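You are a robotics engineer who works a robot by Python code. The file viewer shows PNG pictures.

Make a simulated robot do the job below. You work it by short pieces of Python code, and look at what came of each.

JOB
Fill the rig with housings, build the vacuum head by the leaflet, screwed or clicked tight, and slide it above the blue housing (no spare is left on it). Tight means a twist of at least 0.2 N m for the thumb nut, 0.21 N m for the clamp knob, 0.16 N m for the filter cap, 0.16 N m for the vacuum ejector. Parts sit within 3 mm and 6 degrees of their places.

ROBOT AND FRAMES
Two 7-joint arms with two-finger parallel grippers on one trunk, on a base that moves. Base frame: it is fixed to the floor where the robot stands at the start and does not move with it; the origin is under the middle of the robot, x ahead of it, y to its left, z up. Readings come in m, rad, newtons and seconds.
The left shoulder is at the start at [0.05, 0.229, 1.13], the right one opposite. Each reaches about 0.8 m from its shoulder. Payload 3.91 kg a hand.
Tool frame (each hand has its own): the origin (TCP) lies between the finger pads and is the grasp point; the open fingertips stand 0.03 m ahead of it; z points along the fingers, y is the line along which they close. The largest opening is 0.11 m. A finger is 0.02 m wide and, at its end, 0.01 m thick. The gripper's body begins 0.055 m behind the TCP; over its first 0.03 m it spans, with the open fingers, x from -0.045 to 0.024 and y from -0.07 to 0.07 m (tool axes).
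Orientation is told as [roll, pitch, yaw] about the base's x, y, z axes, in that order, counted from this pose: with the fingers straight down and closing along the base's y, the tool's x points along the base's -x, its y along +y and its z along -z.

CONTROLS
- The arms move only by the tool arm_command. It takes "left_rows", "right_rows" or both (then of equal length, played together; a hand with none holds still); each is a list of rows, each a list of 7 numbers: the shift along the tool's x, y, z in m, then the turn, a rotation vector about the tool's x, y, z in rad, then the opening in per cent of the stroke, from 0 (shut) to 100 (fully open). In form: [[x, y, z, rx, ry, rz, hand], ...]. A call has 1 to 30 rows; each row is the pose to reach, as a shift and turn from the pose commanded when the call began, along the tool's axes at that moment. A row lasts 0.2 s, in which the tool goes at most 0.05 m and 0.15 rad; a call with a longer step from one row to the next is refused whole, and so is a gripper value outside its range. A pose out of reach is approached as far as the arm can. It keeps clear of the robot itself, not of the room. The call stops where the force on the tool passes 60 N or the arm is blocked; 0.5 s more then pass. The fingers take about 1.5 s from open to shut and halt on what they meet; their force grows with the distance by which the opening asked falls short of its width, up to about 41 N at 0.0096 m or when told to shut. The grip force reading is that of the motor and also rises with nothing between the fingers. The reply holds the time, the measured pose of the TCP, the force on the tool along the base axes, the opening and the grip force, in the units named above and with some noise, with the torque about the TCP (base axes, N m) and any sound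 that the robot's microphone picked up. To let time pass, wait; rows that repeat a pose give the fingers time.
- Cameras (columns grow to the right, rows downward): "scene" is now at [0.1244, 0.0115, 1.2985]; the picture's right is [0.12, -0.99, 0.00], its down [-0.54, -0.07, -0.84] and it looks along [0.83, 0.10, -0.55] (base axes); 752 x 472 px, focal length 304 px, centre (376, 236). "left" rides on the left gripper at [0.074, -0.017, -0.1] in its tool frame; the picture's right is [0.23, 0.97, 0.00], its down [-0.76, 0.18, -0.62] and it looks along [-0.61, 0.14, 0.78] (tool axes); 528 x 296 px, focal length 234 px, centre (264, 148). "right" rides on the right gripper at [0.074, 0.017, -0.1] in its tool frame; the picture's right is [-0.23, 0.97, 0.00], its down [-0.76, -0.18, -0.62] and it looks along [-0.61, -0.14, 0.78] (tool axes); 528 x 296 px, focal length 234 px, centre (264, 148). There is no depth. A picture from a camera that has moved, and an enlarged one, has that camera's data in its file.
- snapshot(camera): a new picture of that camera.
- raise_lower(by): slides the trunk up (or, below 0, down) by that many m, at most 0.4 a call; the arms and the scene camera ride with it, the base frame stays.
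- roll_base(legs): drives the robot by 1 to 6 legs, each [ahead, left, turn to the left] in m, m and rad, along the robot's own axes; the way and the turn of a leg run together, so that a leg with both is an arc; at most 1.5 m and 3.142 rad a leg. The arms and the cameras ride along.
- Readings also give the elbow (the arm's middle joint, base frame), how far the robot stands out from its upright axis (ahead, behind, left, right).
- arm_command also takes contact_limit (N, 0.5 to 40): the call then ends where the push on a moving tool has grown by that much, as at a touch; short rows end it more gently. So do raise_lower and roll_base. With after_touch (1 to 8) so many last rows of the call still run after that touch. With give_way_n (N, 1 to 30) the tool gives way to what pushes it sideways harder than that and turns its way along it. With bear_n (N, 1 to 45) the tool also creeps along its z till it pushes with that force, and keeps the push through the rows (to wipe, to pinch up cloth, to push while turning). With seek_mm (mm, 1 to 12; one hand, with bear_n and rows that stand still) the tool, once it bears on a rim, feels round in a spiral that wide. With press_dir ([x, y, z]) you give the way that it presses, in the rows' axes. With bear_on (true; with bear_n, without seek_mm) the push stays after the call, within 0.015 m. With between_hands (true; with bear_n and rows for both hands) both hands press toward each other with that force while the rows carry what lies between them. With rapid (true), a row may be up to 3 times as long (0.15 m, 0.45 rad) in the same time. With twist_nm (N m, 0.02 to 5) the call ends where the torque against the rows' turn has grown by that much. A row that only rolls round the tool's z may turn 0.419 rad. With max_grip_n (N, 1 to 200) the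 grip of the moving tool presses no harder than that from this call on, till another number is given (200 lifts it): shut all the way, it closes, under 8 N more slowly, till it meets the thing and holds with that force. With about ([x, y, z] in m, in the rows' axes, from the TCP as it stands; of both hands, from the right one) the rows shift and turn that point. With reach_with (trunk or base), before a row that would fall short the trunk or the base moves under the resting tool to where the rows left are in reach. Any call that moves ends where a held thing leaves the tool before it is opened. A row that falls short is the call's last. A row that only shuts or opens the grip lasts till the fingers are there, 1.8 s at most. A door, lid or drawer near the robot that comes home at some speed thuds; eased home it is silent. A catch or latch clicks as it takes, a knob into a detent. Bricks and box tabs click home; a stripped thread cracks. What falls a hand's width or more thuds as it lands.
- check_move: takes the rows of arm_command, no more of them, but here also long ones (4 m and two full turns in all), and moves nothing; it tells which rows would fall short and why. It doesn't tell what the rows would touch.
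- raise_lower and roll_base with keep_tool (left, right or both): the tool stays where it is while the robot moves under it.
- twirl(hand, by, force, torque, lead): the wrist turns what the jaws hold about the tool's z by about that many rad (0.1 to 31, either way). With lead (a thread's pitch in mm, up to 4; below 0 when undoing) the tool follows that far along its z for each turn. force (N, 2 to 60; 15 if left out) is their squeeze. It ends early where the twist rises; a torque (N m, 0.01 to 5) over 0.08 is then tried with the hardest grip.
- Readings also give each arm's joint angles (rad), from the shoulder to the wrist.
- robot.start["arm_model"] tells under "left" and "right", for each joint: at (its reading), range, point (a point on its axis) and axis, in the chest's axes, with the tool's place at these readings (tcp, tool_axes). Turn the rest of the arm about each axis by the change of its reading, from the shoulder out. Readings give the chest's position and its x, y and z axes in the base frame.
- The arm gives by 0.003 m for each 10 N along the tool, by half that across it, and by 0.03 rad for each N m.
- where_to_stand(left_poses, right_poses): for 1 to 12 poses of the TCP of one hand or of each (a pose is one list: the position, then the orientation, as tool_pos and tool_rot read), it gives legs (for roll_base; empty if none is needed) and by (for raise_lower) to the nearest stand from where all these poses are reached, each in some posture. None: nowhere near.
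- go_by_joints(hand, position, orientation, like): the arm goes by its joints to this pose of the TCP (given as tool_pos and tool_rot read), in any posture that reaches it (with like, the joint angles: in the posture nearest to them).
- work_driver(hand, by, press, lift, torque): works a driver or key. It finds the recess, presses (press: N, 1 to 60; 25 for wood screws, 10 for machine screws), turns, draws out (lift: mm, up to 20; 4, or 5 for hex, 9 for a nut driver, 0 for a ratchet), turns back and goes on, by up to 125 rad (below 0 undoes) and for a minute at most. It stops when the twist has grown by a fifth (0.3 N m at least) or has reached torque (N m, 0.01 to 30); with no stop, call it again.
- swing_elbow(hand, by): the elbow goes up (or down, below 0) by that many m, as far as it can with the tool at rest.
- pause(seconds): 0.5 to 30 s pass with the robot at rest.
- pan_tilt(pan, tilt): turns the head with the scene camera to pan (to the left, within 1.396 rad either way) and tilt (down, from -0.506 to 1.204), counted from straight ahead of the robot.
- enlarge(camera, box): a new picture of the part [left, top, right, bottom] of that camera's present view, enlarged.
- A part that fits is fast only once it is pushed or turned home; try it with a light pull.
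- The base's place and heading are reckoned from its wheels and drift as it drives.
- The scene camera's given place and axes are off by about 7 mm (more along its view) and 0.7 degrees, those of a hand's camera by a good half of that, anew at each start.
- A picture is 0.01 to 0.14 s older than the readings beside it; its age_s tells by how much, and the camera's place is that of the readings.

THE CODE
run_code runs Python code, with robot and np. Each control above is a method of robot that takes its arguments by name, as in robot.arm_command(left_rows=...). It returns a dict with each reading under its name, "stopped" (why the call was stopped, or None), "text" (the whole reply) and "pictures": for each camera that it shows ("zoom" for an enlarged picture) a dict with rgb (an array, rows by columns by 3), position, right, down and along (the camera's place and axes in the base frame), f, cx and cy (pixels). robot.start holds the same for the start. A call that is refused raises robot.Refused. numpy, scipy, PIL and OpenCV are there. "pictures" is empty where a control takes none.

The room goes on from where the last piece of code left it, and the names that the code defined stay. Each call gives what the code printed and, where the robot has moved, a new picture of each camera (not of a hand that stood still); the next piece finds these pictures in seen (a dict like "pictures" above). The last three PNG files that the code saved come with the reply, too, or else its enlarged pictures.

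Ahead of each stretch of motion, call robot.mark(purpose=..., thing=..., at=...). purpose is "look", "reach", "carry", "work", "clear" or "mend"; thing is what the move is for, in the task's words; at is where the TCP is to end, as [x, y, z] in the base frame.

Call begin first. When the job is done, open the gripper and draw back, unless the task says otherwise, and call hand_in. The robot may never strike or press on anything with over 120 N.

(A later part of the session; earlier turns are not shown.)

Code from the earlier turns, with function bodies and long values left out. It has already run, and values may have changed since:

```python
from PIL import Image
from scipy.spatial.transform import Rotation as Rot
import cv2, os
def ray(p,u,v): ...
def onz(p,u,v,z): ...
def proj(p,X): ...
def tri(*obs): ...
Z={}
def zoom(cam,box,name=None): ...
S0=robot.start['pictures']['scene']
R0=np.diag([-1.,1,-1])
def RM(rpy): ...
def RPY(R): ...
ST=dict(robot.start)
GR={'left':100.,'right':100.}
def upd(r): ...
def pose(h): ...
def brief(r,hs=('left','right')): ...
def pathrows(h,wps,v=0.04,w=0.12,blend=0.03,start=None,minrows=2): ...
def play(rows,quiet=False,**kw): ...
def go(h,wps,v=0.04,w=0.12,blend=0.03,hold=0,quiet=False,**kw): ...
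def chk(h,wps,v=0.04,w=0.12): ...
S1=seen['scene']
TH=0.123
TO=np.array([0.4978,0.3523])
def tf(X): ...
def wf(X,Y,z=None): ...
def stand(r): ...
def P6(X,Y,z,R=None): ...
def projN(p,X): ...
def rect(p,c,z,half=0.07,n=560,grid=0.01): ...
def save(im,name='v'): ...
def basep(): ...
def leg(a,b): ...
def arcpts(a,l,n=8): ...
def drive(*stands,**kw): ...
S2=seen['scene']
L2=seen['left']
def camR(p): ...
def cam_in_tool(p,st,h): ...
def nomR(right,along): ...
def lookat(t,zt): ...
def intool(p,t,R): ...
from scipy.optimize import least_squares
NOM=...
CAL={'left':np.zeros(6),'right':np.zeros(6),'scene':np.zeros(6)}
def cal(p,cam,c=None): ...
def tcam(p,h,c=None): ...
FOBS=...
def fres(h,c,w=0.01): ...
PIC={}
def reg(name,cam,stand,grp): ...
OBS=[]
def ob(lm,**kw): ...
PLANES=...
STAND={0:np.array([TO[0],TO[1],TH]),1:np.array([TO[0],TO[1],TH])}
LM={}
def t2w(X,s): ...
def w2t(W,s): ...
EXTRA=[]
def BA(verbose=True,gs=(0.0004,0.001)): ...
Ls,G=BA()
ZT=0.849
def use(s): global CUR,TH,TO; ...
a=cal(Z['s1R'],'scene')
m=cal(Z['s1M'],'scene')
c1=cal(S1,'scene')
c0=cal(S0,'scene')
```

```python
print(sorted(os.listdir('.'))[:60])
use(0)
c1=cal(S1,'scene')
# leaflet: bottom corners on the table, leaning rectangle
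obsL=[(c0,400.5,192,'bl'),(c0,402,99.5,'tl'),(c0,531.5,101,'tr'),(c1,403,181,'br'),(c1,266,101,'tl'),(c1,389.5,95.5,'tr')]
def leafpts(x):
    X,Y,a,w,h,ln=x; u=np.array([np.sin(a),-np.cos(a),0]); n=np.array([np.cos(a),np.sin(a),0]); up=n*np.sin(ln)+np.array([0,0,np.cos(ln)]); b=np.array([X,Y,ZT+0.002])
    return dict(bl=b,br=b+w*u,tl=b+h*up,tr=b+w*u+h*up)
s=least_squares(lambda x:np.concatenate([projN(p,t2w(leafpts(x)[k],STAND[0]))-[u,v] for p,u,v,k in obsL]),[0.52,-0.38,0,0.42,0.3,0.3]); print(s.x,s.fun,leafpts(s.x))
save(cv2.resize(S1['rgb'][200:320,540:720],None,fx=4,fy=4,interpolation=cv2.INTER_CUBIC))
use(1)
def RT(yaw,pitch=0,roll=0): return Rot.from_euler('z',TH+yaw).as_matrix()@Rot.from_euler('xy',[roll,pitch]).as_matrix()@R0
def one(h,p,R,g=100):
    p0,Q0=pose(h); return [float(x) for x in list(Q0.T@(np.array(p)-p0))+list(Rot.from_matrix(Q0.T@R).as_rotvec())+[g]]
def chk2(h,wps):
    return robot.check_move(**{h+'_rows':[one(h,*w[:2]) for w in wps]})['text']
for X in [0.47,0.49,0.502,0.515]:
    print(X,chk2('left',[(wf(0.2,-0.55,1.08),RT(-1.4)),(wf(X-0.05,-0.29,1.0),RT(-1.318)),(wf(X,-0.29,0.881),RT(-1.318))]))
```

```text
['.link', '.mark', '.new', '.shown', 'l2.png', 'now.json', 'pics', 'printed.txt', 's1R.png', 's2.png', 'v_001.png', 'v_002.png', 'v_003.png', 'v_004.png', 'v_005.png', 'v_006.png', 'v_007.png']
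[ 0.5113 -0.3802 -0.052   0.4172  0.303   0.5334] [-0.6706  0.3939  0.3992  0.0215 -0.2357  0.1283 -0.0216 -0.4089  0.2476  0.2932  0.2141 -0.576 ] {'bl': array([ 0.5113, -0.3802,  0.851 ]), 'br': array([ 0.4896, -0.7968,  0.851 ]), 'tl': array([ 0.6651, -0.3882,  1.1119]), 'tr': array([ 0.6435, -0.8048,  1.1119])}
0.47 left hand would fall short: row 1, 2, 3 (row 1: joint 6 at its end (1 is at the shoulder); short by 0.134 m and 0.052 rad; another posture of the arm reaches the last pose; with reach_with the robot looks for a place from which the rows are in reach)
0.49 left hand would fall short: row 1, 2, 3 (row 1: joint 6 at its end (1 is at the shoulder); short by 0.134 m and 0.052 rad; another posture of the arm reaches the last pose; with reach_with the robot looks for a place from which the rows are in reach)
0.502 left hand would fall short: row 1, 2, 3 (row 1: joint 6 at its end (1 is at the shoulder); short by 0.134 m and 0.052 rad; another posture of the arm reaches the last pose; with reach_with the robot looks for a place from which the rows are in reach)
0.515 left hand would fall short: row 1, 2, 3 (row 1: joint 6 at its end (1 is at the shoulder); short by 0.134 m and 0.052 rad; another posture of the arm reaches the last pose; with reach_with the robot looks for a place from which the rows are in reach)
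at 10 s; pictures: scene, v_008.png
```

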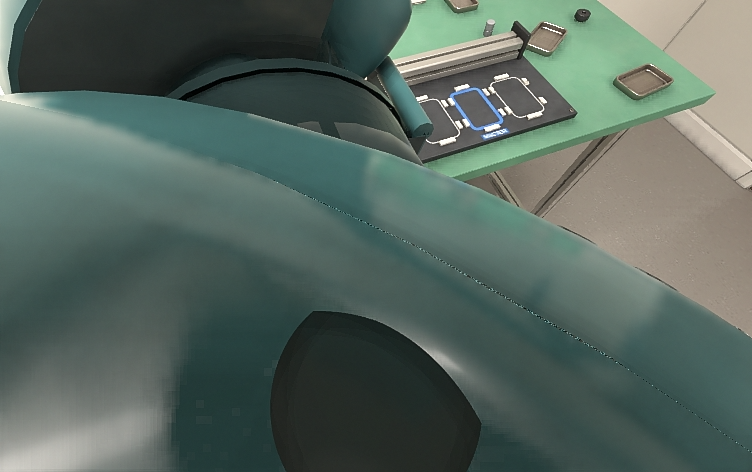

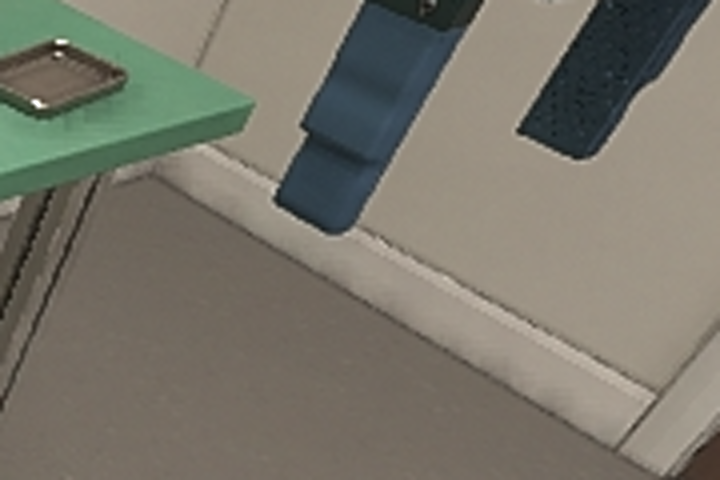

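```python
use(0); print(tf(onz(c1,578.75,244,0))); use(1)
AM=robot.start['arm_model']
def FK(h,q,full=False):
    m=AM[h]; R=np.eye(3); t=np.zeros(3); pts=[]
    for i in range(7):
        a=np.array(m['axis'][i]);a=a/np.linalg.norm(a); p=np.array(m['point'][i]); pts.append(R@p+t)
        Ri=Rot.from_rotvec(a*(q[i]-m['at'][i])).as_matrix(); t=R@(p-Ri@p)+t; R=R@Ri
    T=R@np.array(m['tcp'])+t; Rt=R@np.array(m['tool_axes']).T
    return (T,Rt,np.array(pts)) if full else (T,Rt)
def chest(): return np.array(ST['chest position']),np.array(ST['chest axes']).T
cp,cR=chest(); T,Rt=FK('left',ST['left_joint angles']); print(cp+cR@T,ST['left_tool_pos'],RPY(cR@Rt))
def IK(h,p,R,q0,base=None,z=None,wq=0.01):
    """p,R in world; base=(X,Y,heading) in table axes"""
    if base is None: cp,cR=chest()
    else: cp=wf(base[0],base[1],z if z else ST['chest position'][2]); cR=Rot.from_euler('z',TH+base[2]).as_matrix()
    pl=cR.T@(np.array(p)-cp); Rl=cR.T@R; rg=np.array(AM[h]['range']); q0=np.clip(q0,rg[:,0]+0.06,rg[:,1]-0.06)
    def f(q):
        T,Rt=FK(h,q); return np.r_[(T-pl)*10,Rot.from_matrix(Rl.T@Rt).as_rotvec()*2,wq*(q-q0)]
    s=least_squares(f,q0,bounds=(rg[:,0]+0.05,rg[:,1]-0.05)); T,Rt,pts=FK(h,s.x,True)
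    return s.x,np.linalg.norm(T-pl),w2t(cp+pts@cR.T,STAND[CUR])
A=(-0.144,-0.342,-1.569)
q=np.array(ST['left_joint angles'])
for P,yaw in [((0.15,-0.75,1.08),-1.5),((0.3,-0.6,1.06),-1.4),((0.4,-0.4,1.04),-1.35),((0.55,-0.29,0.98),-1.318),((0.652,-0.29,0.92),-1.318),((0.652,-0.29,0.881),-1.318)]:
    q,e,pts=IK('left',wf(*P),RT(yaw),q,A); print(P,q,round(e,4),'elbow',pts[3])
for X in [0.48,0.502,0.515]:
    print(X,chk2('left',[(wf(0.1,-0.7,1.03),RT(-1.4)),(wf(0.25,-0.45,1.03),RT(-1.4)),(wf(X-0.08,-0.29,0.98),RT(-1.318)),(wf(X,-0.29,0.92),RT(-1.318)),(wf(X,-0.29,0.881),RT(-1.318))]))
```

```text
[ 0.7263 -2.419 ]
[ 0.4665 -0.5115  1.1228] [0.4661, -0.5111, 1.1233] [-0.0004  0.0002 -1.4744]
(0.15, -0.75, 1.08) [ 1.9938  1.0874 -1.6313  1.8868 -1.2819  1.8062 -2.2447] 0.0 elbow [ 0.3506 -0.5391  1.1945]
(0.3, -0.6, 1.06) [ 1.6522  1.7984 -1.1933  2.1602 -1.3199  1.9571 -2.565 ] 0.0 elbow [ 0.3912 -0.3387  1.1323]
(0.4, -0.4, 1.04) [ 1.6174  2.4573 -1.1975  2.225  -1.4014  1.9571 -2.952 ] 0.0321 elbow [ 0.295  -0.1626  1.1258]
(0.55, -0.29, 0.98) [-0.0945  2.335  -1.9057  1.4794 -2.7298 -0.9493 -1.8117] 0.0 elbow [ 0.322  -0.4036  1.3298]
(0.652, -0.29, 0.92) [ 0.0105  1.8992 -2.0374  0.8121 -2.6712 -1.1646 -1.6782] 0.0 elbow [ 0.3843 -0.3812  1.2122]
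(0.652, -0.29, 0.881) [ 0.0303  1.8188 -2.0589  0.7858 -2.6447 -1.113  -1.6827] 0.0 elbow [ 0.3899 -0.3799  1.1879]
0.48 left hand would fall short: row 2, 3, 4, 5 (row 2: joint 6, 7 at its end (1 is at the shoulder); short by 0.048 m and 0.0 rad; another posture of the arm reaches the last pose; with reach_with the robot looks for a place from which the rows are in reach)
0.502 left hand would fall short: row 2, 3, 4, 5 (row 2: joint 6, 7 at its end (1 is at the shoulder); short by 0.048 m and 0.0 rad; another posture of the arm reaches the last pose; with reach_with the robot looks for a place from which the rows are in reach)
0.515 left hand would fall short: row 2, 3, 4, 5 (row 2: joint 6, 7 at its end (1 is at the shoulder); short by 0.048 m and 0.0 rad; another posture of the arm reaches the last pose; with reach_with the robot looks for a place from which the rows are in reach)
at 10 s; pictures: scene
```

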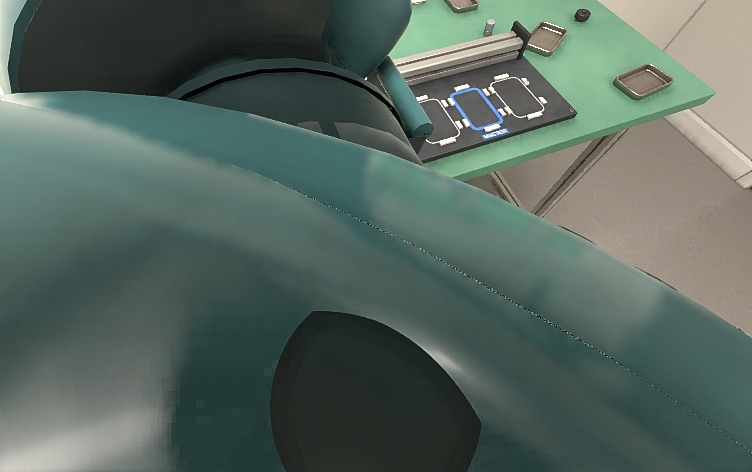

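```python
def allIK(h,p,R,base=None,z=None,n=60,seed=0):
    rs=np.random.RandomState(seed); rg=np.array(AM[h]['range']); out=[]
    for i in range(n):
        q,e,pts=IK(h,p,R,rs.uniform(rg[:,0],rg[:,1]),base,z,wq=0.002)
        T,Rt=FK(h,q)
        if e<5e-4: out.append((q,pts[3],np.minimum(q-rg[:,0],rg[:,1]-q).min()))
    return out
sol=allIK('left',wf(0.625,-0.295,0.883),RT(-1.318),A,n=50)
for q,el,mg in sorted(sol,key=lambda s:s[0][0]): print(np.round(q,2),np.round(el,3),round(mg,2))
```

```text
[-1.1   1.87 -1.54  1.02  1.19  1.25  1.16] [ 0.387 -0.456  1.162] 0.05
[-1.1   1.87 -1.54  1.02 -1.95 -1.25 -1.98] [ 0.387 -0.456  1.162] 0.05
[-1.1   0.87  1.55  1.02  1.14 -1.69 -1.02] [ 0.334 -0.226  1.045] 0.05
[-1.1   0.87  1.55  1.02  1.14 -1.69 -1.02] [ 0.334 -0.226  1.045] 0.05
[-1.1   0.87  1.55  1.02  1.14 -1.69 -1.02] [ 0.334 -0.226  1.045] 0.05
[-1.04  0.86  1.57  1.02  1.07 -1.73 -1.04] [ 0.334 -0.23   1.036] 0.11
[-0.92  1.87 -1.62  1.02  1.09  1.2   1.19] [ 0.387 -0.449  1.174] 0.23
[-0.83  0.87  1.66  1.02  0.8  -1.84 -1.13] [ 0.335 -0.254  1.006] 0.17
[-0.72  0.88  1.7   1.02  0.65 -1.89 -1.19] [ 0.336 -0.269  0.993] 0.12
[-0.67  1.88 -1.72  1.02  0.93  1.13  1.23] [ 0.386 -0.435  1.191] 0.49
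[-0.66  1.88 -1.72  1.02 -2.21 -1.13 -1.91] [ 0.386 -0.435  1.191] 0.49
[-0.64  0.89  1.74  1.02  0.54 -1.92 -1.23] [ 0.338 -0.281  0.986] 0.09
[-0.56  1.89 -1.77  1.02 -2.28 -1.1  -1.88] [ 0.386 -0.429  1.197] 0.58
[-0.52  0.9   1.78  1.02  0.38 -1.96 -1.31] [ 0.34  -0.3    0.977] 0.05
[-0.4   1.9  -1.82  1.02 -2.39 -1.06 -1.84] [ 0.385 -0.418  1.206] 0.47
[-0.39  1.9  -1.82  1.02 -2.4  -1.06 -1.84] [ 0.385 -0.418  1.206] 0.46
[ 0.07  1.95 -1.95  1.02 -2.8  -0.97 -1.66] [ 0.38  -0.377  1.227] 0.07
[ 0.11  1.96 -1.96  1.02  0.31  0.97  1.49] [ 0.379 -0.373  1.228] 0.61
[ 0.22  1.98 -1.98  1.02  0.19  0.95  1.55] [ 0.377 -0.36   1.23 ] 0.59
[ 0.55  2.04 -2.    1.02 -0.2   0.96  1.75] [ 0.37  -0.319  1.23 ] 0.53
[ 0.6   2.05 -2.    1.02 -0.26  0.96  1.77] [ 0.369 -0.313  1.229] 0.52
[ 0.66  2.06 -2.    1.02  2.81 -0.97 -1.33] [ 0.367 -0.305  1.227] 0.05
[0.99 1.19 1.95 1.02 1.83 1.6  1.14] [ 0.38  -0.469  1.07 ] 0.41
[ 1.56  1.25  1.79  1.02 -1.68 -1.39 -2.02] [ 0.386 -0.47   1.124] 0.61
[1.63 1.26 1.76 1.02 1.42 1.37 1.13] [ 0.386 -0.468  1.13 ] 0.64
[1.68 1.26 1.74 1.02 1.4  1.35 1.13] [ 0.386 -0.467  1.134] 0.65
[ 1.75  1.26  1.72  1.02 -1.79 -1.33 -2.01] [ 0.387 -0.466  1.14 ] 0.68
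[ 1.87  2.27 -1.67  1.02  1.34 -1.59 -0.99] [ 0.335 -0.216  1.073] 0.3
[1.88 1.27 1.66 1.02 1.28 1.29 1.15] [ 0.387 -0.462  1.15 ] 0.71
[ 1.91  1.27  1.65  1.02 -1.88 -1.28 -1.99] [ 0.387 -0.461  1.152] 0.72
[2.13 1.27 1.56 1.02 1.14 1.22 1.18] [ 0.387 -0.453  1.168] 0.79
[2.29 1.27 1.5  1.02 1.05 1.18 1.2 ] [ 0.387 -0.445  1.179] 0.68
[2.32 1.27 1.48 1.02 1.03 1.17 1.2 ] [ 0.387 -0.444  1.181] 0.65
[2.4  1.26 1.45 1.02 0.98 1.15 1.22] [ 0.387 -0.44   1.186] 0.57
[ 2.52  1.26  1.4   1.02 -2.24 -1.12 -1.9 ] [ 0.386 -0.433  1.193] 0.45
[ 2.57  1.26  1.38  1.02 -2.27 -1.1  -1.89] [ 0.386 -0.43   1.196] 0.4
[2.63 1.25 1.36 1.02 0.83 1.09 1.27] [ 0.386 -0.426  1.2  ] 0.34
[ 2.7   1.25  1.33  1.02 -2.36 -1.07 -1.85] [ 0.385 -0.421  1.204] 0.27
[2.92 1.23 1.26 1.02 0.61 1.03 1.36] [ 0.383 -0.404  1.215] 0.05
at 10 s; pictures: none, as the robot has not moved
```

```python
hov=wf(0.42,-0.265,1.05); Rh=RT(-1.318)
sol=allIK('left',hov,Rh,n=80)
sol=[s for s in sol if s[0][5]>0 and s[0][2]<0]
for q,el,mg in sorted(sol,key=lambda s:s[0][0]): print(np.round(q,2),np.round(el,3),round(mg,2))
def jpath(h,q1,n=10):
    q0=np.array(ST[h+'_joint angles']); cp,cR=chest()
    for s in np.linspace(0,1,n+1):
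        T,Rt,pts=FK(h,q0+s*(np.array(q1)-q0),True); print(w2t(cp+cR@T,STAND[CUR]),'z-axis',np.round((cR@Rt)[:,2],2),'elbow',w2t(cp+cR@pts[3],STAND[CUR]))
qh,e,_=IK('left',hov,Rh,np.array([0.7,2.3,-2.0,1.4,-0.6,1.3,1.9])); print(qh,e); jpath('left',qh)
```

```text
[-1.07  2.01 -2.12  1.29  1.4   1.71  0.91] [ 0.224 -0.488  1.194] 0.08
[-1.05  2.02 -2.12  1.29  1.38  1.7   0.91] [ 0.223 -0.488  1.197] 0.1
[-0.96  2.04 -2.14  1.29  1.32  1.66  0.92] [ 0.22  -0.488  1.21 ] 0.19
[-0.83  2.08 -2.16  1.29  1.22  1.58  0.94] [ 0.215 -0.485  1.23 ] 0.32
[ 0.07  2.4  -1.97  1.29  0.22  1.15  1.43] [ 0.158 -0.369  1.345] 0.16
[ 0.14  2.43 -1.94  1.29  0.12  1.14  1.49] [ 0.154 -0.354  1.348] 0.14
[ 0.14  2.43 -1.94  1.29  0.11  1.14  1.5 ] [ 0.153 -0.352  1.348] 0.14
[ 0.39  2.49 -1.82  1.29 -0.26  1.15  1.73] [ 0.14  -0.296  1.344] 0.08
[ 0.41  2.49 -1.81  1.29 -0.28  1.16  1.74] [ 0.139 -0.293  1.343] 0.07
[ 0.45  2.5  -1.79  1.29 -0.34  1.17  1.78] [ 0.137 -0.284  1.341] 0.07
[ 0.55  2.52 -1.74  1.29 -0.48  1.2   1.86] [ 0.134 -0.264  1.332] 0.05
[ 1.21  2.51 -1.38  1.29 -1.28  1.63  2.21] [ 0.136 -0.17   1.218] 0.06
[ 1.39  2.47 -1.28  1.29 -1.48  1.77  2.24] [ 0.144 -0.165  1.177] 0.09
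[ 0.5469  2.5156 -1.7376  1.2864 -0.4792  1.2001  1.8608] 6.123848278438687e-06
[-0.1295 -0.8401  1.1228] z-axis [-0.  0. -1.] elbow [ 0.0838 -0.6415  1.2387]
[-0.063  -0.8408  1.059 ] z-axis [-0.18  0.13 -0.97] elbow [ 0.1341 -0.622   1.1923]
[ 0.0044 -0.8228  0.9951] z-axis [-0.35  0.19 -0.92] elbow [ 0.1768 -0.586   1.1528]
[ 0.0718 -0.7861  0.9363] z-axis [-0.49  0.2  -0.85] elbow [ 0.2104 -0.5368  1.1252]
[ 0.1383 -0.7317  0.8882] z-axis [-0.59  0.15 -0.79] elbow [ 0.2336 -0.4793  1.1131]
[ 0.2026 -0.6623  0.8558] z-axis [-0.63  0.07 -0.77] elbow [ 0.2453 -0.4193  1.1182]
[ 0.2631 -0.5815  0.8439] z-axis [-0.61 -0.02 -0.79] elbow [ 0.2453 -0.3626  1.1404]
[ 0.3177 -0.4945  0.8561] z-axis [-0.53 -0.08 -0.84] elbow [ 0.2335 -0.315   1.1774]
[ 0.3639 -0.4077  0.8948] z-axis [-0.39 -0.11 -0.91] elbow [ 0.2103 -0.2809  1.2253]
[ 0.399  -0.3286  0.9601] z-axis [-0.21 -0.08 -0.97] elbow [ 0.1767 -0.2634  1.2788]
[ 0.42  -0.265  1.05 ] z-axis [-0.  0. -1.] elbow [ 0.1338 -0.2636  1.3322]
at 10 s; pictures: none, as the robot has not moved
```

```python
def yawof(R): return RPY(R)[2]-TH
def rows_free(h,poses):
    """poses: list of (p,R,g) one per row; keeps the rotation vector continuous"""
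    p0,Q0=pose(h); rows=[]; prev=np.zeros(3)
    for p,R,g in poses:
        rv=Rot.from_matrix(Q0.T@R).as_rotvec(); a=np.linalg.norm(rv)
        if a>1e-6:
            c=[rv/a*(a+2*np.pi*k) for k in(-2,-1,0,1)]; rv=min(c,key=lambda v:np.linalg.norm(v-prev))
        prev=rv; rows.append([float(x) for x in list(Q0.T@(np.array(p)-p0))+list(rv)+[g]])
    return rows
sh=np.array([-0.065,-0.392]); p0=w2t(pose('left')[0],STAND[1]); y0=yawof(pose('left')[1])
a0=np.arctan2(*(p0[:2]-sh)[::-1]); r0=np.linalg.norm(p0[:2]-sh); print(a0,r0,y0)
def arcpose(s):
    a=a0+(0.24-a0)*s; r=r0+(0.505-r0)*min(1,s*2.5); z=p0[2]+(1.05-p0[2])*min(1,s*2.5)
    return wf(sh[0]+r*np.cos(a),sh[1]+r*np.sin(a),z),RT(y0+(4.965-y0)*s),100+(35-100)*s
ps=[arcpose(s) for s in np.linspace(0,1,17)[1:]]
print(w2t(ps[-1][0],STAND[1]))
print(robot.check_move(left_rows=rows_free('left',ps))['text'])
print(robot.check_move(left_rows=rows_free('left',ps+[(wf(0.475,-0.29,0.95),RT(-1.318),35),(wf(0.475,-0.29,0.88),RT(-1.318),35)]))['text'])
print(robot.check_move(left_rows=rows_free('left',ps+[(wf(0.5,-0.29,0.95),RT(-1.318),35),(wf(0.5,-0.29,0.88),RT(-1.318),35)]))['text'])
```

```text
-1.7147106706496147 0.4523379726666746 -1.5706178134854158
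[ 0.4255 -0.272   1.05  ]
every row is in reach
every row is in reach
every row is in reach
at 10 s; pictures: scene
```

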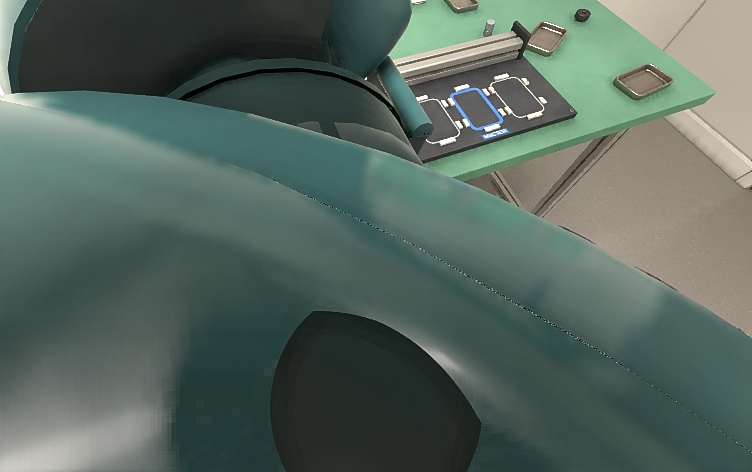

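```python
def snap(cam,name,grp=None):
    Z[name]=robot.snapshot(camera=cam)['pictures'][cam]; reg(name,cam,CUR,grp or name); return Z[name]
def zr(cam,box,name,grp):
    zoom(cam,box,name); reg(name,cam,CUR,grp); return Z[name]
robot.mark(purpose='reach',thing='blue housing',at=[float(x) for x in wf(0.625,-0.295,0.883)])
ss=np.r_[0.011,np.linspace(0.032,1,46)]
r=play({'left':rows_free('left',[arcpose(s) for s in ss[:18]])})
snap('left','l3','l3'); zr('left',[120,0,400,157],'l3z','l3')
ST3=dict(ST)
r=play({'left':rows_free('left',[arcpose(s) for s in ss[18:]])})
print(w2t(np.array(ST['left_elbow']),STAND[1]))
snap('left','l4','l4')
save(np.vstack([Z['l3']['rgb'],Z['l3z']['rgb']]))
```

```text
t 13.6 stopped: None
  left [0.8067, -0.446, 1.0541] [0.001, 0.003, 0.989] F [0.0, 1.1, -0.5] M [0.02, 0.03, -0.02] gap 0.0835 g 0.0 q [2.026, 1.19, -1.843, 1.271, -1.454, 1.763, -0.607]
  >> left joints allow a turn about the tool's z of: [2.269, -3.491]
t 20.4 stopped: None
  left [0.9677, 0.1046, 1.0533] [0.003, -0.002, -1.229] F [-0.4, 0.1, 0.0] M [-0.02, 0.0, -0.03] gap 0.0379 g 0.2 q [1.288, 2.456, -1.312, 1.257, -1.386, 1.703, 2.229]
  >> left joints allow a turn about the tool's z of: [5.236, -0.698]
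[ 0.1467 -0.1751  1.1986]
at 20 s; pictures: scene, left, v_009.png
```

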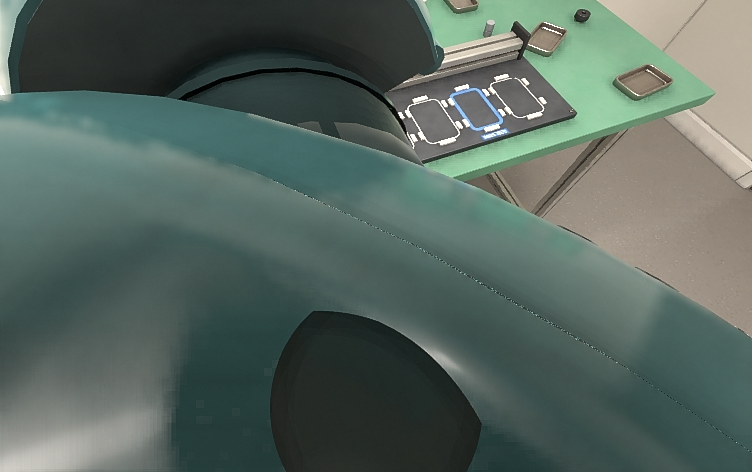

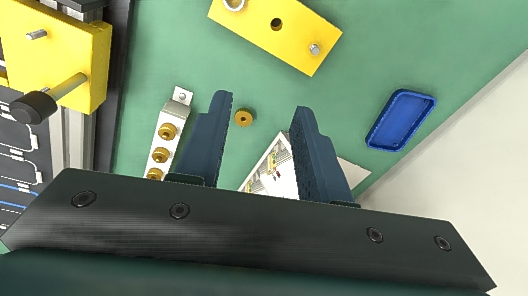

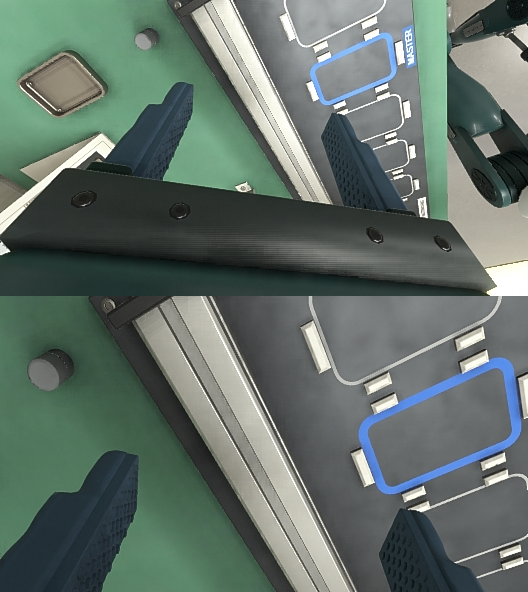

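```python
a=zr('left',[0,0,200,140],'l4a','l4'); b=zr('left',[190,0,370,135],'l4b','l4'); c=zr('left',[330,70,490,190],'l4c','l4'); d=zr('left',[110,80,270,185],'l4d','l4')
save(np.vstack([np.hstack([a['rgb'],b['rgb']]),np.hstack([c['rgb'],d['rgb']])]))
save(np.hstack([rect(cal(c,'left'),(0.652,-0.29),ZT+0.011,0.1),rect(cal(Z['l3z'],'left'),(0.126,-0.75),0.859,0.1)]))
```

```text
at 20 s; pictures: v_010.png, v_011.png
```

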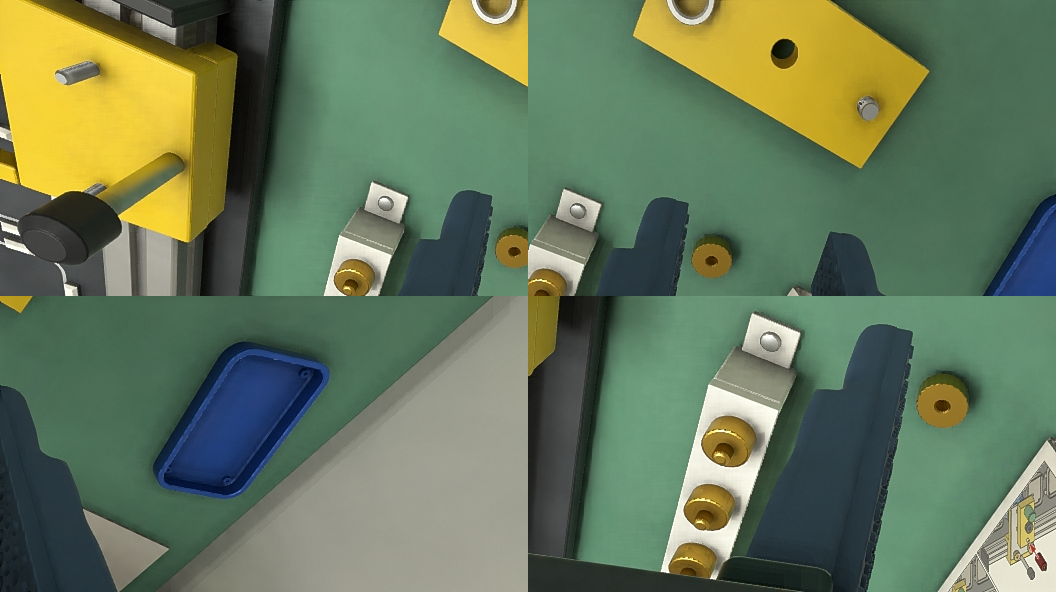

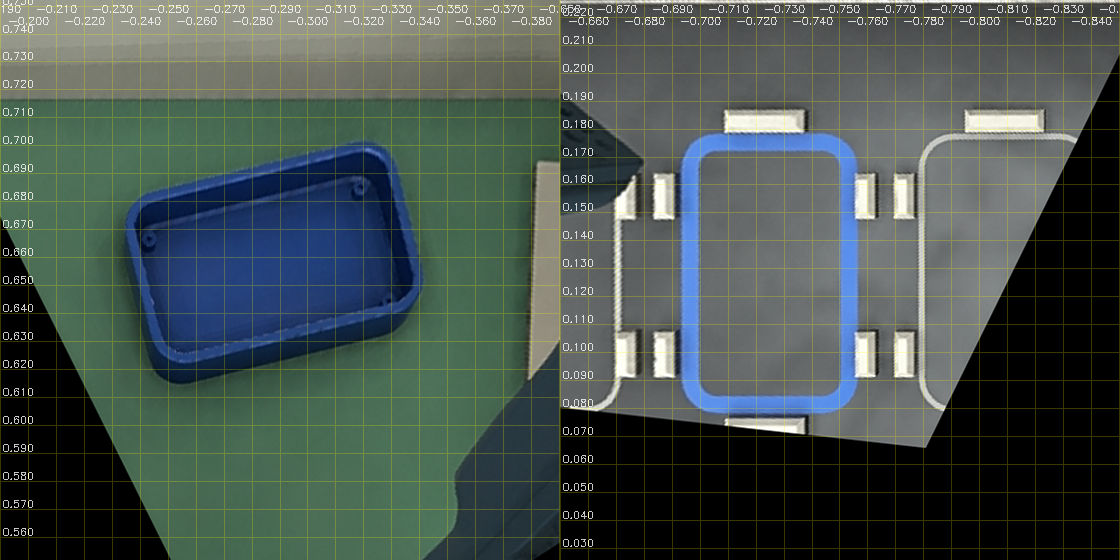

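```python
ob('nut1',l4b=(184,260),l4d=(414,110),s1M=(310,174,2)); ob('m_hole',l4b=(256,53.5),s1M=(97,212)); ob('m_stud',l4b=(341,110),s1M=(96,163))
ob('m_fl',l4b=(401,72),s1M=(50,171)); ob('m_fr',l4b=(334,168),s1M=(147,159)); ob('m_nr',l4b=(105,35),s1M=(154,265))
ob('c_rl',l4a=(193,71,2),s1M=(245,244,2)); ob('c_rr',l4a=(189,242,2),s1M=(426,213,2)); ob('c_stL',l4a=(62,77),s1M=(279,244)); ob('c_handle',l4a=(42,236,2),s1M=(316,100,2))
ob('cup1',l4d=(193,163,2),s1M=(395,160,2)); ob('cup2',l4d=(175,228,2),s1M=(470,147,2)); ob('sil',l3z=(44,78)); ob('g5f',l3z=(315,51,2))
ob('b_bfr',l4c=(227,184),s1blue=(499,194,3)); ob('b_bfl',l4c=(306,77),s1blue=(181,264,3))
ob('g4f',s2=(230,261,2),l3z=(360,172,2),s1R=(119,365,2)); ob('g4rf',s2=(312,276,2),l3z=(385,109,2),l2=(398,45,2),s1R=(184,374,2)); ob('g4rn',s2=(366,344,2),l3z=(474,65,2),l2=(302,17,2),s1R=(232,415,2))
ob('g5lf',s2=(334,269,2),l3z=(378,87,2),l2=(377,76,2),s1R=(202,370,2)); ob('g5ln',s2=(389,337,2),l3z=(470,43,2),l2=(283,48,2),s1R=(251,411,2))
PLANES[2]+=['g4f','g4rf','g4rn','g5lf','g5ln']; PLANES+=[['m_hole','m_fl','m_fr','m_nr'],['c_rl','c_rr'],['cup1','cup2'],['b_bfr','b_bfl']]
Ls,G=BA(); use(1)
for l in LM: print(l,LM[l],Ls[l])
print(basep())
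```

```text
cost 29.192800192487304 w 0.009621893675216474
scene [ 0.0034  0.0041  0.0101 -0.0086 -0.0042 -0.0113] +- [0.0024 0.0023 0.0014 0.0033 0.0035 0.0018]
left [0.0004 0.0001 0.0049 0.0029 0.0023 0.0127] +- [0.0005 0.0004 0.0003 0.0029 0.0026 0.0014]
right [-0.0022 -0.0056 -0.0041  0.0037 -0.0019  0.0062] +- [0.001  0.0009 0.0003 0.006  0.0057 0.0022]
stand 0 [0.4965 0.3491 0.146 ] [0.002  0.0011 0.0034]
stand 1 [0.5165 0.3385 0.0959] [0.0031 0.0014 0.0033]
ej [ 0.081  -0.0634  0.8957] [0.0033 0.0018 0.0034]
filt [ 0.1931 -0.0956  0.8723] [0.0051 0.0019 0.0042]
g5f [ 0.1816 -0.8112  0.8622] [0.0014 0.0015 0.0011]
g5n [ 0.0704 -0.8114  0.8622] [0.0014 0.0015 0.0011]
g5rf [ 0.1542 -0.8474  0.8622] [0.0015 0.0016 0.0011]
g5rn [ 0.098  -0.8474  0.8622] [0.0014 0.0016 0.0011]
knob [ 0.321  -1.1143  0.8524] [0.0138 0.0166 0.0093]
p_c1 [ 0.1022 -0.1625  0.8518] [0.0022 0.001  0.0022]
p_c2 [ 0.0975 -0.194   0.8517] [0.0021 0.0009 0.0022]
p_fl [ 0.2638 -0.1563  0.8517] [0.0029 0.0014 0.0022]
p_fr [ 0.2489 -0.2509  0.8517] [0.0028 0.0011 0.0022]
p_h1 [ 0.2443 -0.1699  0.8517] [0.0028 0.0013 0.0022]
p_h2 [ 0.235  -0.231   0.8517] [0.0027 0.0011 0.0022]
p_nl [ 0.0871 -0.1288  0.8517] [0.0021 0.0011 0.0022]
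p_nr [ 0.0726 -0.2231  0.8517] [0.002  0.0008 0.0022]
p_stud [ 0.1272 -0.1833  0.9004] [0.004  0.0011 0.0035]
rigNR [ 0.0524 -0.8913  0.8577] [0.0015 0.0019 0.0019]
scrFL [ 0.2754 -0.3001  0.8608] [0.0017 0.0011 0.0015]
scrNL [ 0.06   -0.3     0.8609] [0.0001 0.0001 0.0015]
scrNR [ 0.06   -0.8822  0.8608] [0.0001 0.0017 0.0015]
sil [ 0.3292 -0.8706  0.8731] [0.0018 0.0018 0.0019]
tNL [0.0151 0.0084 0.8431] [0.007  0.0054 0.007 ]
tNR [ 0.0154 -1.1947  0.8431] [0.0051 0.0121 0.007 ]
b_bfl [ 0.6788 -0.2456  0.8463] [0.0035 0.0023 0.0026]
b_bfr [ 0.6969 -0.3243  0.8463] [0.0034 0.0024 0.0026]
c_handle [ 0.2673 -0.3762  0.9902] [0.0021 0.0013 0.0011]
c_rl [ 0.2757 -0.3293  0.9124] [0.0022 0.0013 0.0011]
c_rr [ 0.277  -0.4249  0.9123] [0.002  0.0014 0.0011]
c_stL [ 0.2375 -0.3455  0.9308] [0.002  0.0012 0.0011]
cup1 [ 0.3612 -0.4247  0.9057] [0.0021 0.0016 0.0012]
cup2 [ 0.3617 -0.4692  0.9057] [0.002  0.0016 0.0012]
g4f [ 0.1812 -0.7263  0.8622] [0.0017 0.0016 0.0011]
g4rf [ 0.1536 -0.7613  0.8622] [0.0014 0.0014 0.0011]
g4rn [ 0.0978 -0.7616  0.8622] [0.0014 0.0014 0.0011]
g5lf [ 0.1539 -0.7758  0.8622] [0.0014 0.0014 0.0011]
g5ln [ 0.0977 -0.7755  0.8622] [0.0014 0.0014 0.0011]
m_fl [ 0.5033 -0.226   0.8657] [0.0028 0.0018 0.0017]
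m_fr [ 0.5008 -0.284   0.8657] [0.0026 0.0018 0.0017]
m_hole [ 0.4329 -0.2518  0.8657] [0.0026 0.0016 0.0017]
m_nr [ 0.3619 -0.2786  0.8656] [0.0024 0.0015 0.0017]
m_stud [ 0.4828 -0.2542  0.8764] [0.0027 0.0017 0.002 ]
nut1 [ 0.4489 -0.3807  0.862 ] [0.0022 0.0018 0.0018]
[-0.2955 -0.3439 -1.5689]
at 20 s; pictures: none, as the robot has not moved
```

```python
ZT=0.846
def newstand():
    global CUR
    k=max(STAND)+1; STAND[k]=STAND[CUR].copy(); use(k); return k
r=drive((-0.146,-0.344,-1.569)); newstand()
snap('left','l5','l5')
a=zr('left',[60,0,260,140],'l5a','l5'); b=zr('left',[290,50,450,160],'l5b','l5')
save(np.hstack([a['rgb'],b['rgb']]))
```

```text
t 26.4 stopped: stopped in leg 1: the robot was blocked (the scanner: something stands in the base's way); the commanded pose is now the measured one
  left [1.1032, 0.1143, 1.0543] [0.002, -0.001, -1.234] F [0.6, -1.0, -0.1] M [0.04, -0.01, 0.02] gap 0.0379 g 0.1 q [1.288, 2.456, -1.314, 1.258, -1.386, 1.703, 2.231]
  right [-0.0323, -0.4184, 1.0914] [-0.001, 0.002, -1.358] F [0.1, -0.1, 0.7] M [-0.01, 0.02, 0.02] gap 0.1101 g 0.1 q [1.916, 1.461, -1.457, 1.778, -1.429, 2.012, -2.909]
  >> stops so far: 1
  >> stopped in leg 1: the robot was blocked (the scanner: something stands in the base's way); the commanded pose is now the measured one
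base [-0.1561 -0.3433 -1.5679] [0.407, 0.295, 0.78, 0.591]
at 26 s; pictures: scene, right, left, v_012.png
```

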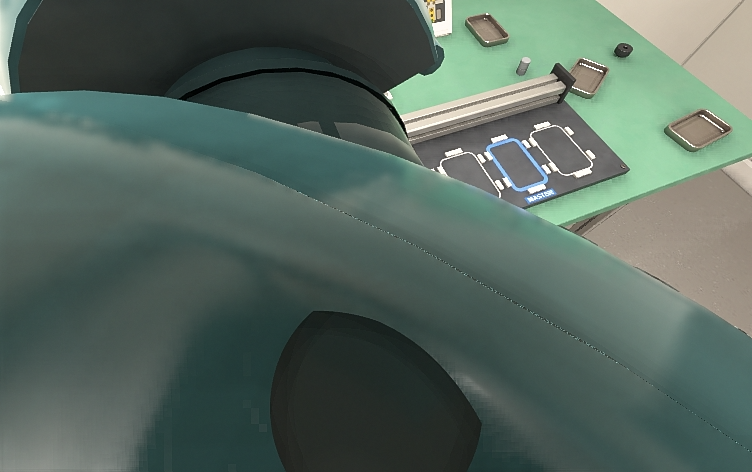

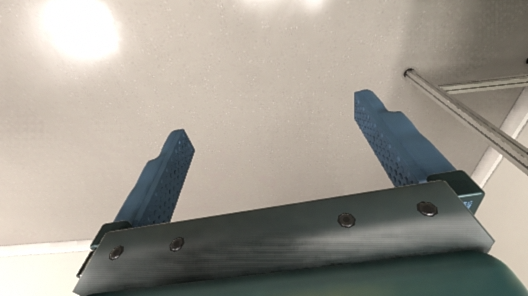

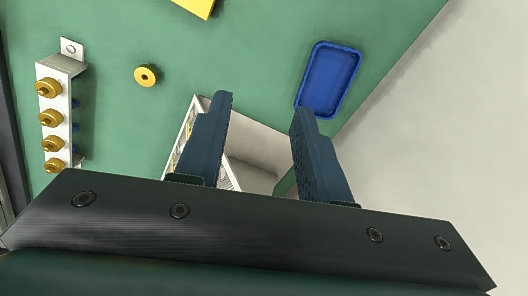

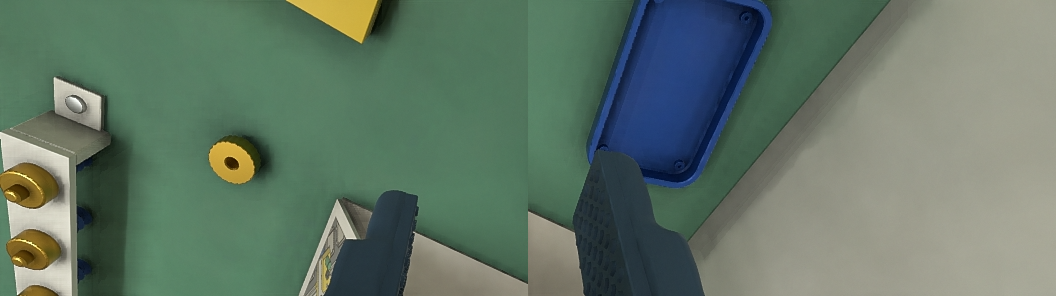

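```python
b=zr('left',[255,30,415,130],'l5c','l5'); s=zr('scene',[440,40,640,210],'s5','s5')
ob('nut1',l5a=(231,164)); ob('m_fr',l5a=(361,43)); ob('cup1',l5a=(11,196,2)); ob('cup2',l5a=(14,258,2)); ob('b_bfr',l5b=(152,167)); ob('b_bfl',l5b=(219,17))
ob('rackscr',l5a=(76,103),l4d=(243,46),l4a=(385,203))
Ls,G=BA(); use(CUR)
for l in ['b_bfl','b_bfr','nut1','rackscr','m_fr','g5f']: print(l,LM[l],Ls[l])
save(np.hstack([rect(cal(Z['l5c'],'left'),(0.66,-0.29),ZT+0.011,0.07),rect(cal(Z['l4c'],'left'),(0.66,-0.29),ZT+0.011,0.07) if False else rect(cal(Z['s5'],'scene'),(0.13,-0.8),0.857,0.1)]))
Image.fromarray(s['rgb']).save('s5.png')
```

```text
cost 32.679624990762505 w 0.009622473290771122
scene [ 0.0036  0.0043  0.0101 -0.008  -0.0046 -0.0112] +- [0.0024 0.0022 0.0014 0.0031 0.0034 0.0018]
left [0.0004 0.0001 0.0049 0.0026 0.0023 0.0126] +- [0.0004 0.0004 0.0003 0.0028 0.0024 0.0014]
right [-0.0022 -0.0056 -0.0041  0.0037 -0.0019  0.0062] +- [0.001  0.0009 0.0003 0.006  0.0057 0.0022]
stand 0 [0.4965 0.3491 0.1461] [0.002  0.001  0.0034]
stand 1 [0.5165 0.3385 0.0959] [0.003  0.0014 0.0032]
stand 2 [0.5156 0.3364 0.0953] [0.0034 0.0024 0.0045]
b_bfl [ 0.6776 -0.2453  0.8471] [0.0031 0.0023 0.0023]
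b_bfr [ 0.6969 -0.3245  0.847 ] [0.003  0.0023 0.0023]
nut1 [ 0.4494 -0.3813  0.8616] [0.0021 0.0017 0.0017]
rackscr [ 0.3607 -0.3917  0.8494] [0.0021 0.0021 0.0027]
m_fr [ 0.5002 -0.284   0.8662] [0.0025 0.0018 0.0016]
g5f [ 0.1816 -0.8113  0.8623] [0.0014 0.0015 0.001 ]
at 26 s; pictures: v_013.png, s5.png
```

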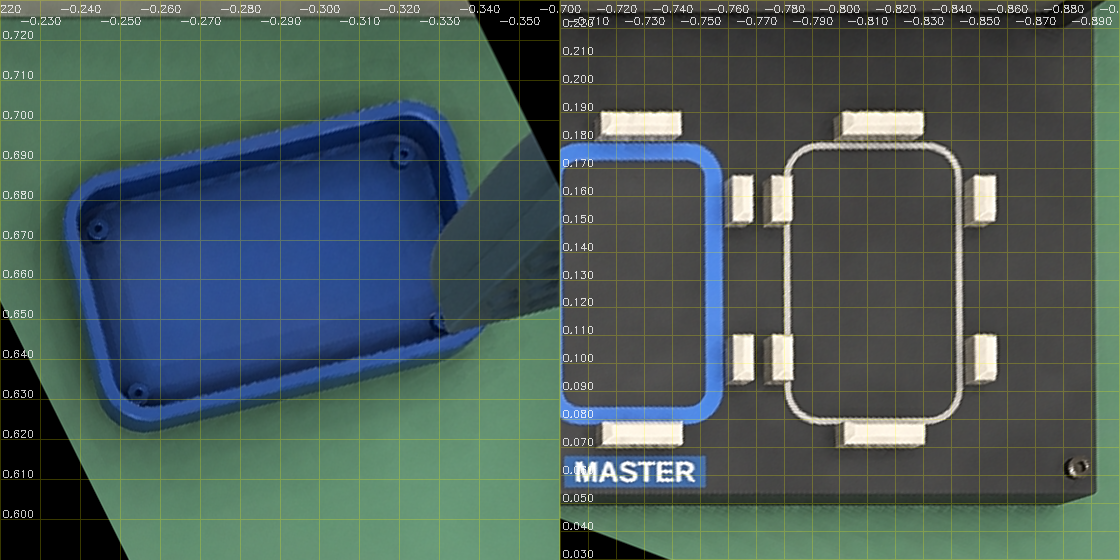

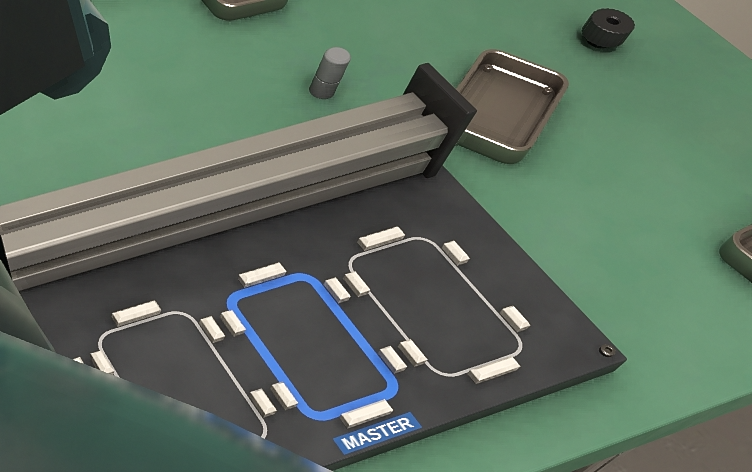

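```python
ob('scrNR',s5=(607,350)); ob('rigNR',s5=(627,360)); ob('knob',s5=(613,17)); ob('sil',s5=(337,55)); ob('g5f',s5=(382,236,2)); ob('g5n',s5=(495,368,2)); ob('g4f',s5=(263,271,2)); ob('g5rf',s5=(457,251,2)); ob('g5rn',s5=(517,317,2))
BA(False); use(CUR)
Rg=RT(-1.332)
wps=[(wf(0.60,-0.285,0.98),Rg,None),(wf(0.635,-0.294,0.915),Rg,28)]
print(chk2('left',wps+[(wf(0.635,-0.294,0.878),Rg)]))
r=go('left',wps,v=0.03)
print(w2t(np.array(ST['left_elbow']),STAND[CUR]))
snap('left','l6','l6'); a=zr('left',[190,0,410,150],'l6a','l6')
save(np.hstack([rect(cal(Z['l6'],'left'),(0.66,-0.29),ZT+0.011,0.07),rect(cal(Z['l6a'],'left'),(0.66,-0.29),ZT+0.011,0.07)]))
```

```text
outlier m_nr s1M [-1.7644 -2.6393]
every row is in reach
t 28.9 stopped: None
  left [1.1766, 0.1068, 0.9138] [-0.001, 0.0, -1.235] F [-0.1, -0.2, -0.5] M [-0.01, 0.02, -0.03] gap 0.0305 g 0.1 q [1.517, 2.154, -1.696, 0.836, -1.431, 1.466, 2.059]
  >> left joints allow a turn about the tool's z of: [5.061, -0.873]
  >> stops so far: 1
[ 0.341  -0.2383  1.1333]
at 29 s; pictures: scene, left, v_014.png
```

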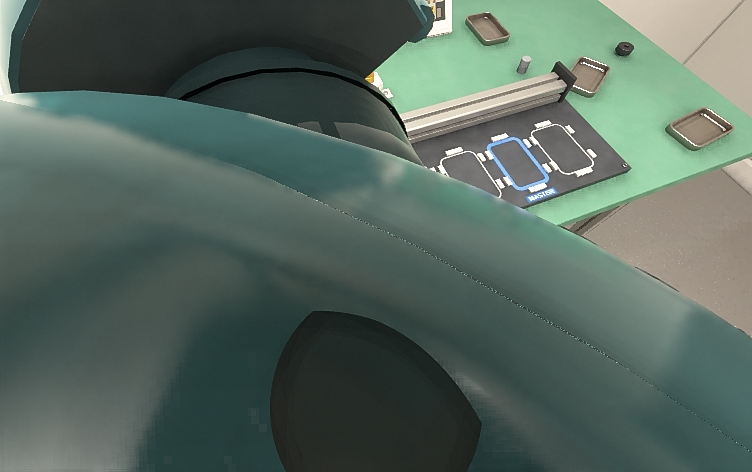

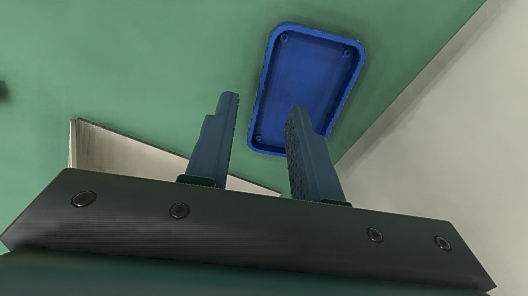

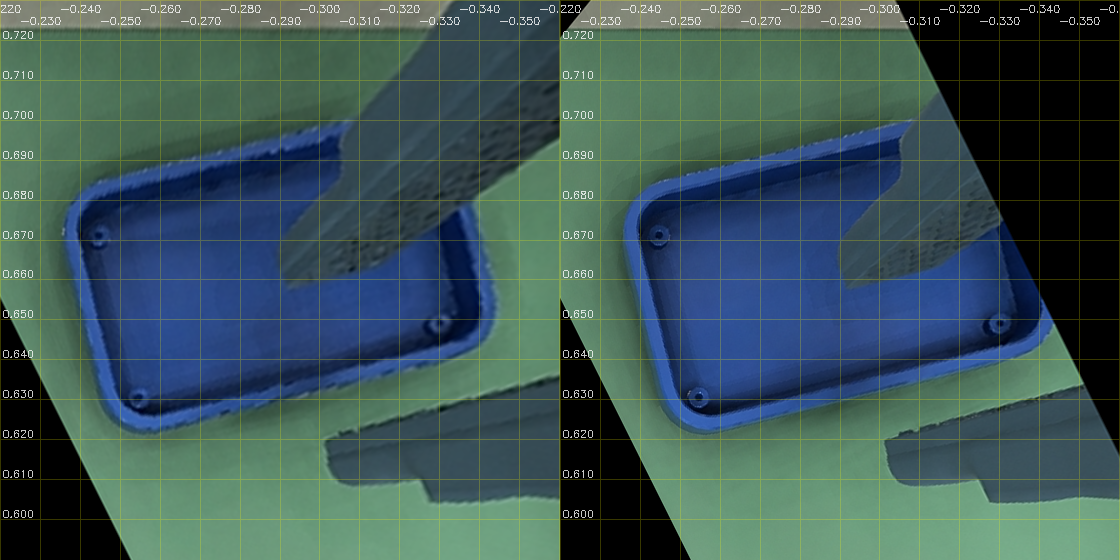

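```python
def tp(h): return w2t(pose(h)[0],STAND[CUR])
def descend(h,p,R=None,limit=3,step=0.005,back=0.0,g=None,quiet=False):
    p0,Q0=pose(h); R=Q0 if R is None else R; p=np.array(p); n=max(2,int(np.ceil(np.linalg.norm(p-p0)/step))); n=min(n,28)
    rv=Rot.from_matrix(Q0.T@R).as_rotvec(); g=GR[h] if g is None else g
    d=Q0.T@(p-p0); rows=[]
    for k in range(1,n+1):
        s=k/n; s2=min(1,2.5*s); lat=p-p0; lat=np.array([lat[0]*s2,lat[1]*s2,lat[2]*s])
        rows.append([float(x) for x in list(Q0.T@lat)+list(rv*s2)+[g]])
    kw={}
    if back: rows.append([float(x) for x in list(Q0.T@np.array([0,0,back]))+[0,0,0,g]]); kw['after_touch']=1
    return play({h:rows},quiet,contact_limit=limit,**kw)
def grip(h,g,force=None,quiet=False,n=1):
    kw={} if force is None else dict(max_grip_n=force)
    return play({h:[[0,0,0,0,0,0,float(g)]]*n},quiet,**kw)
r=descend('left',wf(0.6338,-0.2962,0.873),RT(-1.335),limit=3,step=0.004)
print(tp('left'))
```

```text
t 31.5 stopped: stopped in row 11 (left hand): the force on the tool changed by as much as was asked; the commanded pose now lies on the row's line, as far along as the tool got
  left [1.1779, 0.1016, 0.881] [0.005, -0.002, -1.243] F [-0.7, 0.0, 0.7] M [0.02, -0.01, 0.02] gap 0.0305 g 0.0 q [1.587, 2.143, -1.812, 0.838, -1.422, 1.389, 2.059]
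  >> left joints allow a turn about the tool's z of: [5.061, -0.873]
  >> stops so far: 1
  >> stopped in row 11 (left hand): the force on the tool changed by as much as was asked; the commanded pose now lies on the row's line, as far along as the tool got
[ 0.6353 -0.2969  0.881 ]
at 32 s; pictures: scene, left
```

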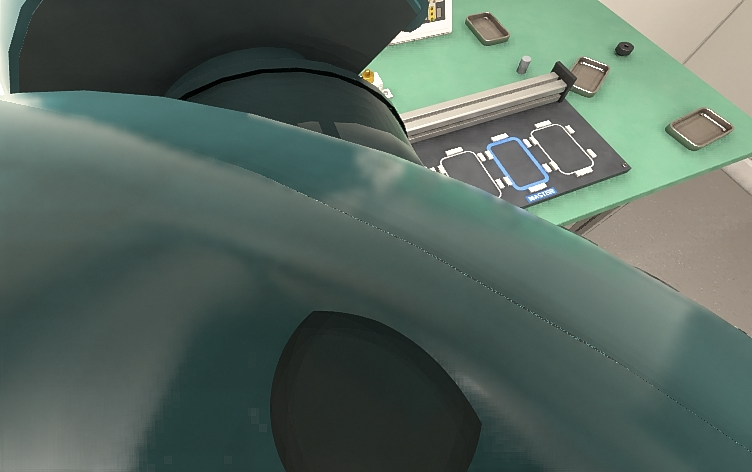

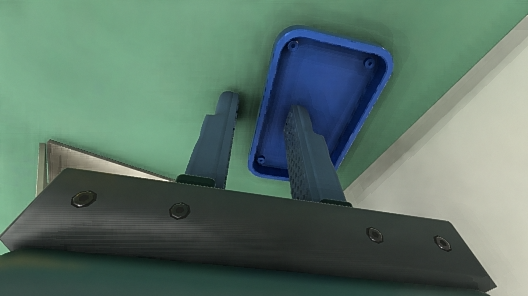

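```python
def toolcam(h,p=None):
    p=robot.snapshot(camera=h)['pictures'][h] if p is None else p
    R=camR(p);U,_,Vt=np.linalg.svd(R);R=U@Vt; Rt=R@NOM[h][1].T; return np.array(p['position'])-Rt@NOM[h][0],Rt
snap('left','l7','l7'); zr('left',[220,10,420,190],'l7a','l7')
p,R=toolcam('left'); print(p,RPY(R))
r=play({'left':[[0,0,-0.0006,0,0,0,20],[0,0,-0.0006,0,0,0,0],[0,0,-0.0006,0,0,0,0],[0,0,-0.0006,0,0,0,0],[0,0,-0.0006,0,0,0,0],[0,0,-0.0006,0,0,0,0]]},max_grip_n=30)
p,R=toolcam('left'); print(p,RPY(R))
snap('left','l8','l8'); zr('left',[220,10,420,190],'l8a','l8')
robot.mark(purpose='carry',thing='blue housing',at=[float(x) for x in wf(0.127,-0.70,0.892)])
r=go('left',[(wf(0.633,-0.294,0.90),None),(wf(0.60,-0.27,0.96),None)],v=0.03)
p,R=toolcam('left'); print(p,RPY(R))
snap('left','l9','l9'); zr('left',[220,10,420,190],'l9a','l9')
save(np.hstack([Z['l8a']['rgb'],Z['l9a']['rgb']]))
```

```text
[1.1774 0.1014 0.8825] [ 0.0055 -0.0014 -1.2441]
t 33.7 stopped: None
  left [1.1779, 0.1015, 0.8812] [0.005, -0.002, -1.243] F [0.3, -0.3, -1.0] M [-0.01, 0.02, -0.02] gap 0.0023 g 25.3 q [1.587, 2.143, -1.81, 0.84, -1.422, 1.391, 2.059]
  >> left joints allow a turn about the tool's z of: [5.061, -0.873]
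  >> stops so far: 1
[1.1773 0.1013 0.8826] [ 0.0048 -0.0015 -1.2441]
t 35.2 stopped: None
  left [1.1403, 0.1239, 0.9617] [0.005, -0.002, -1.244] F [-0.3, -0.1, -0.8] M [-0.03, 0.01, 0.01] gap 0.0023 g 25.2 q [1.386, 2.34, -1.56, 1.089, -1.4, 1.515, 2.122]
  >> left joints allow a turn about the tool's z of: [5.061, -0.873]
  >> stops so far: 1
[1.1417 0.1249 0.9615] [ 0.0045 -0.0028 -1.2439]
at 35 s; pictures: scene, left, v_015.png
```

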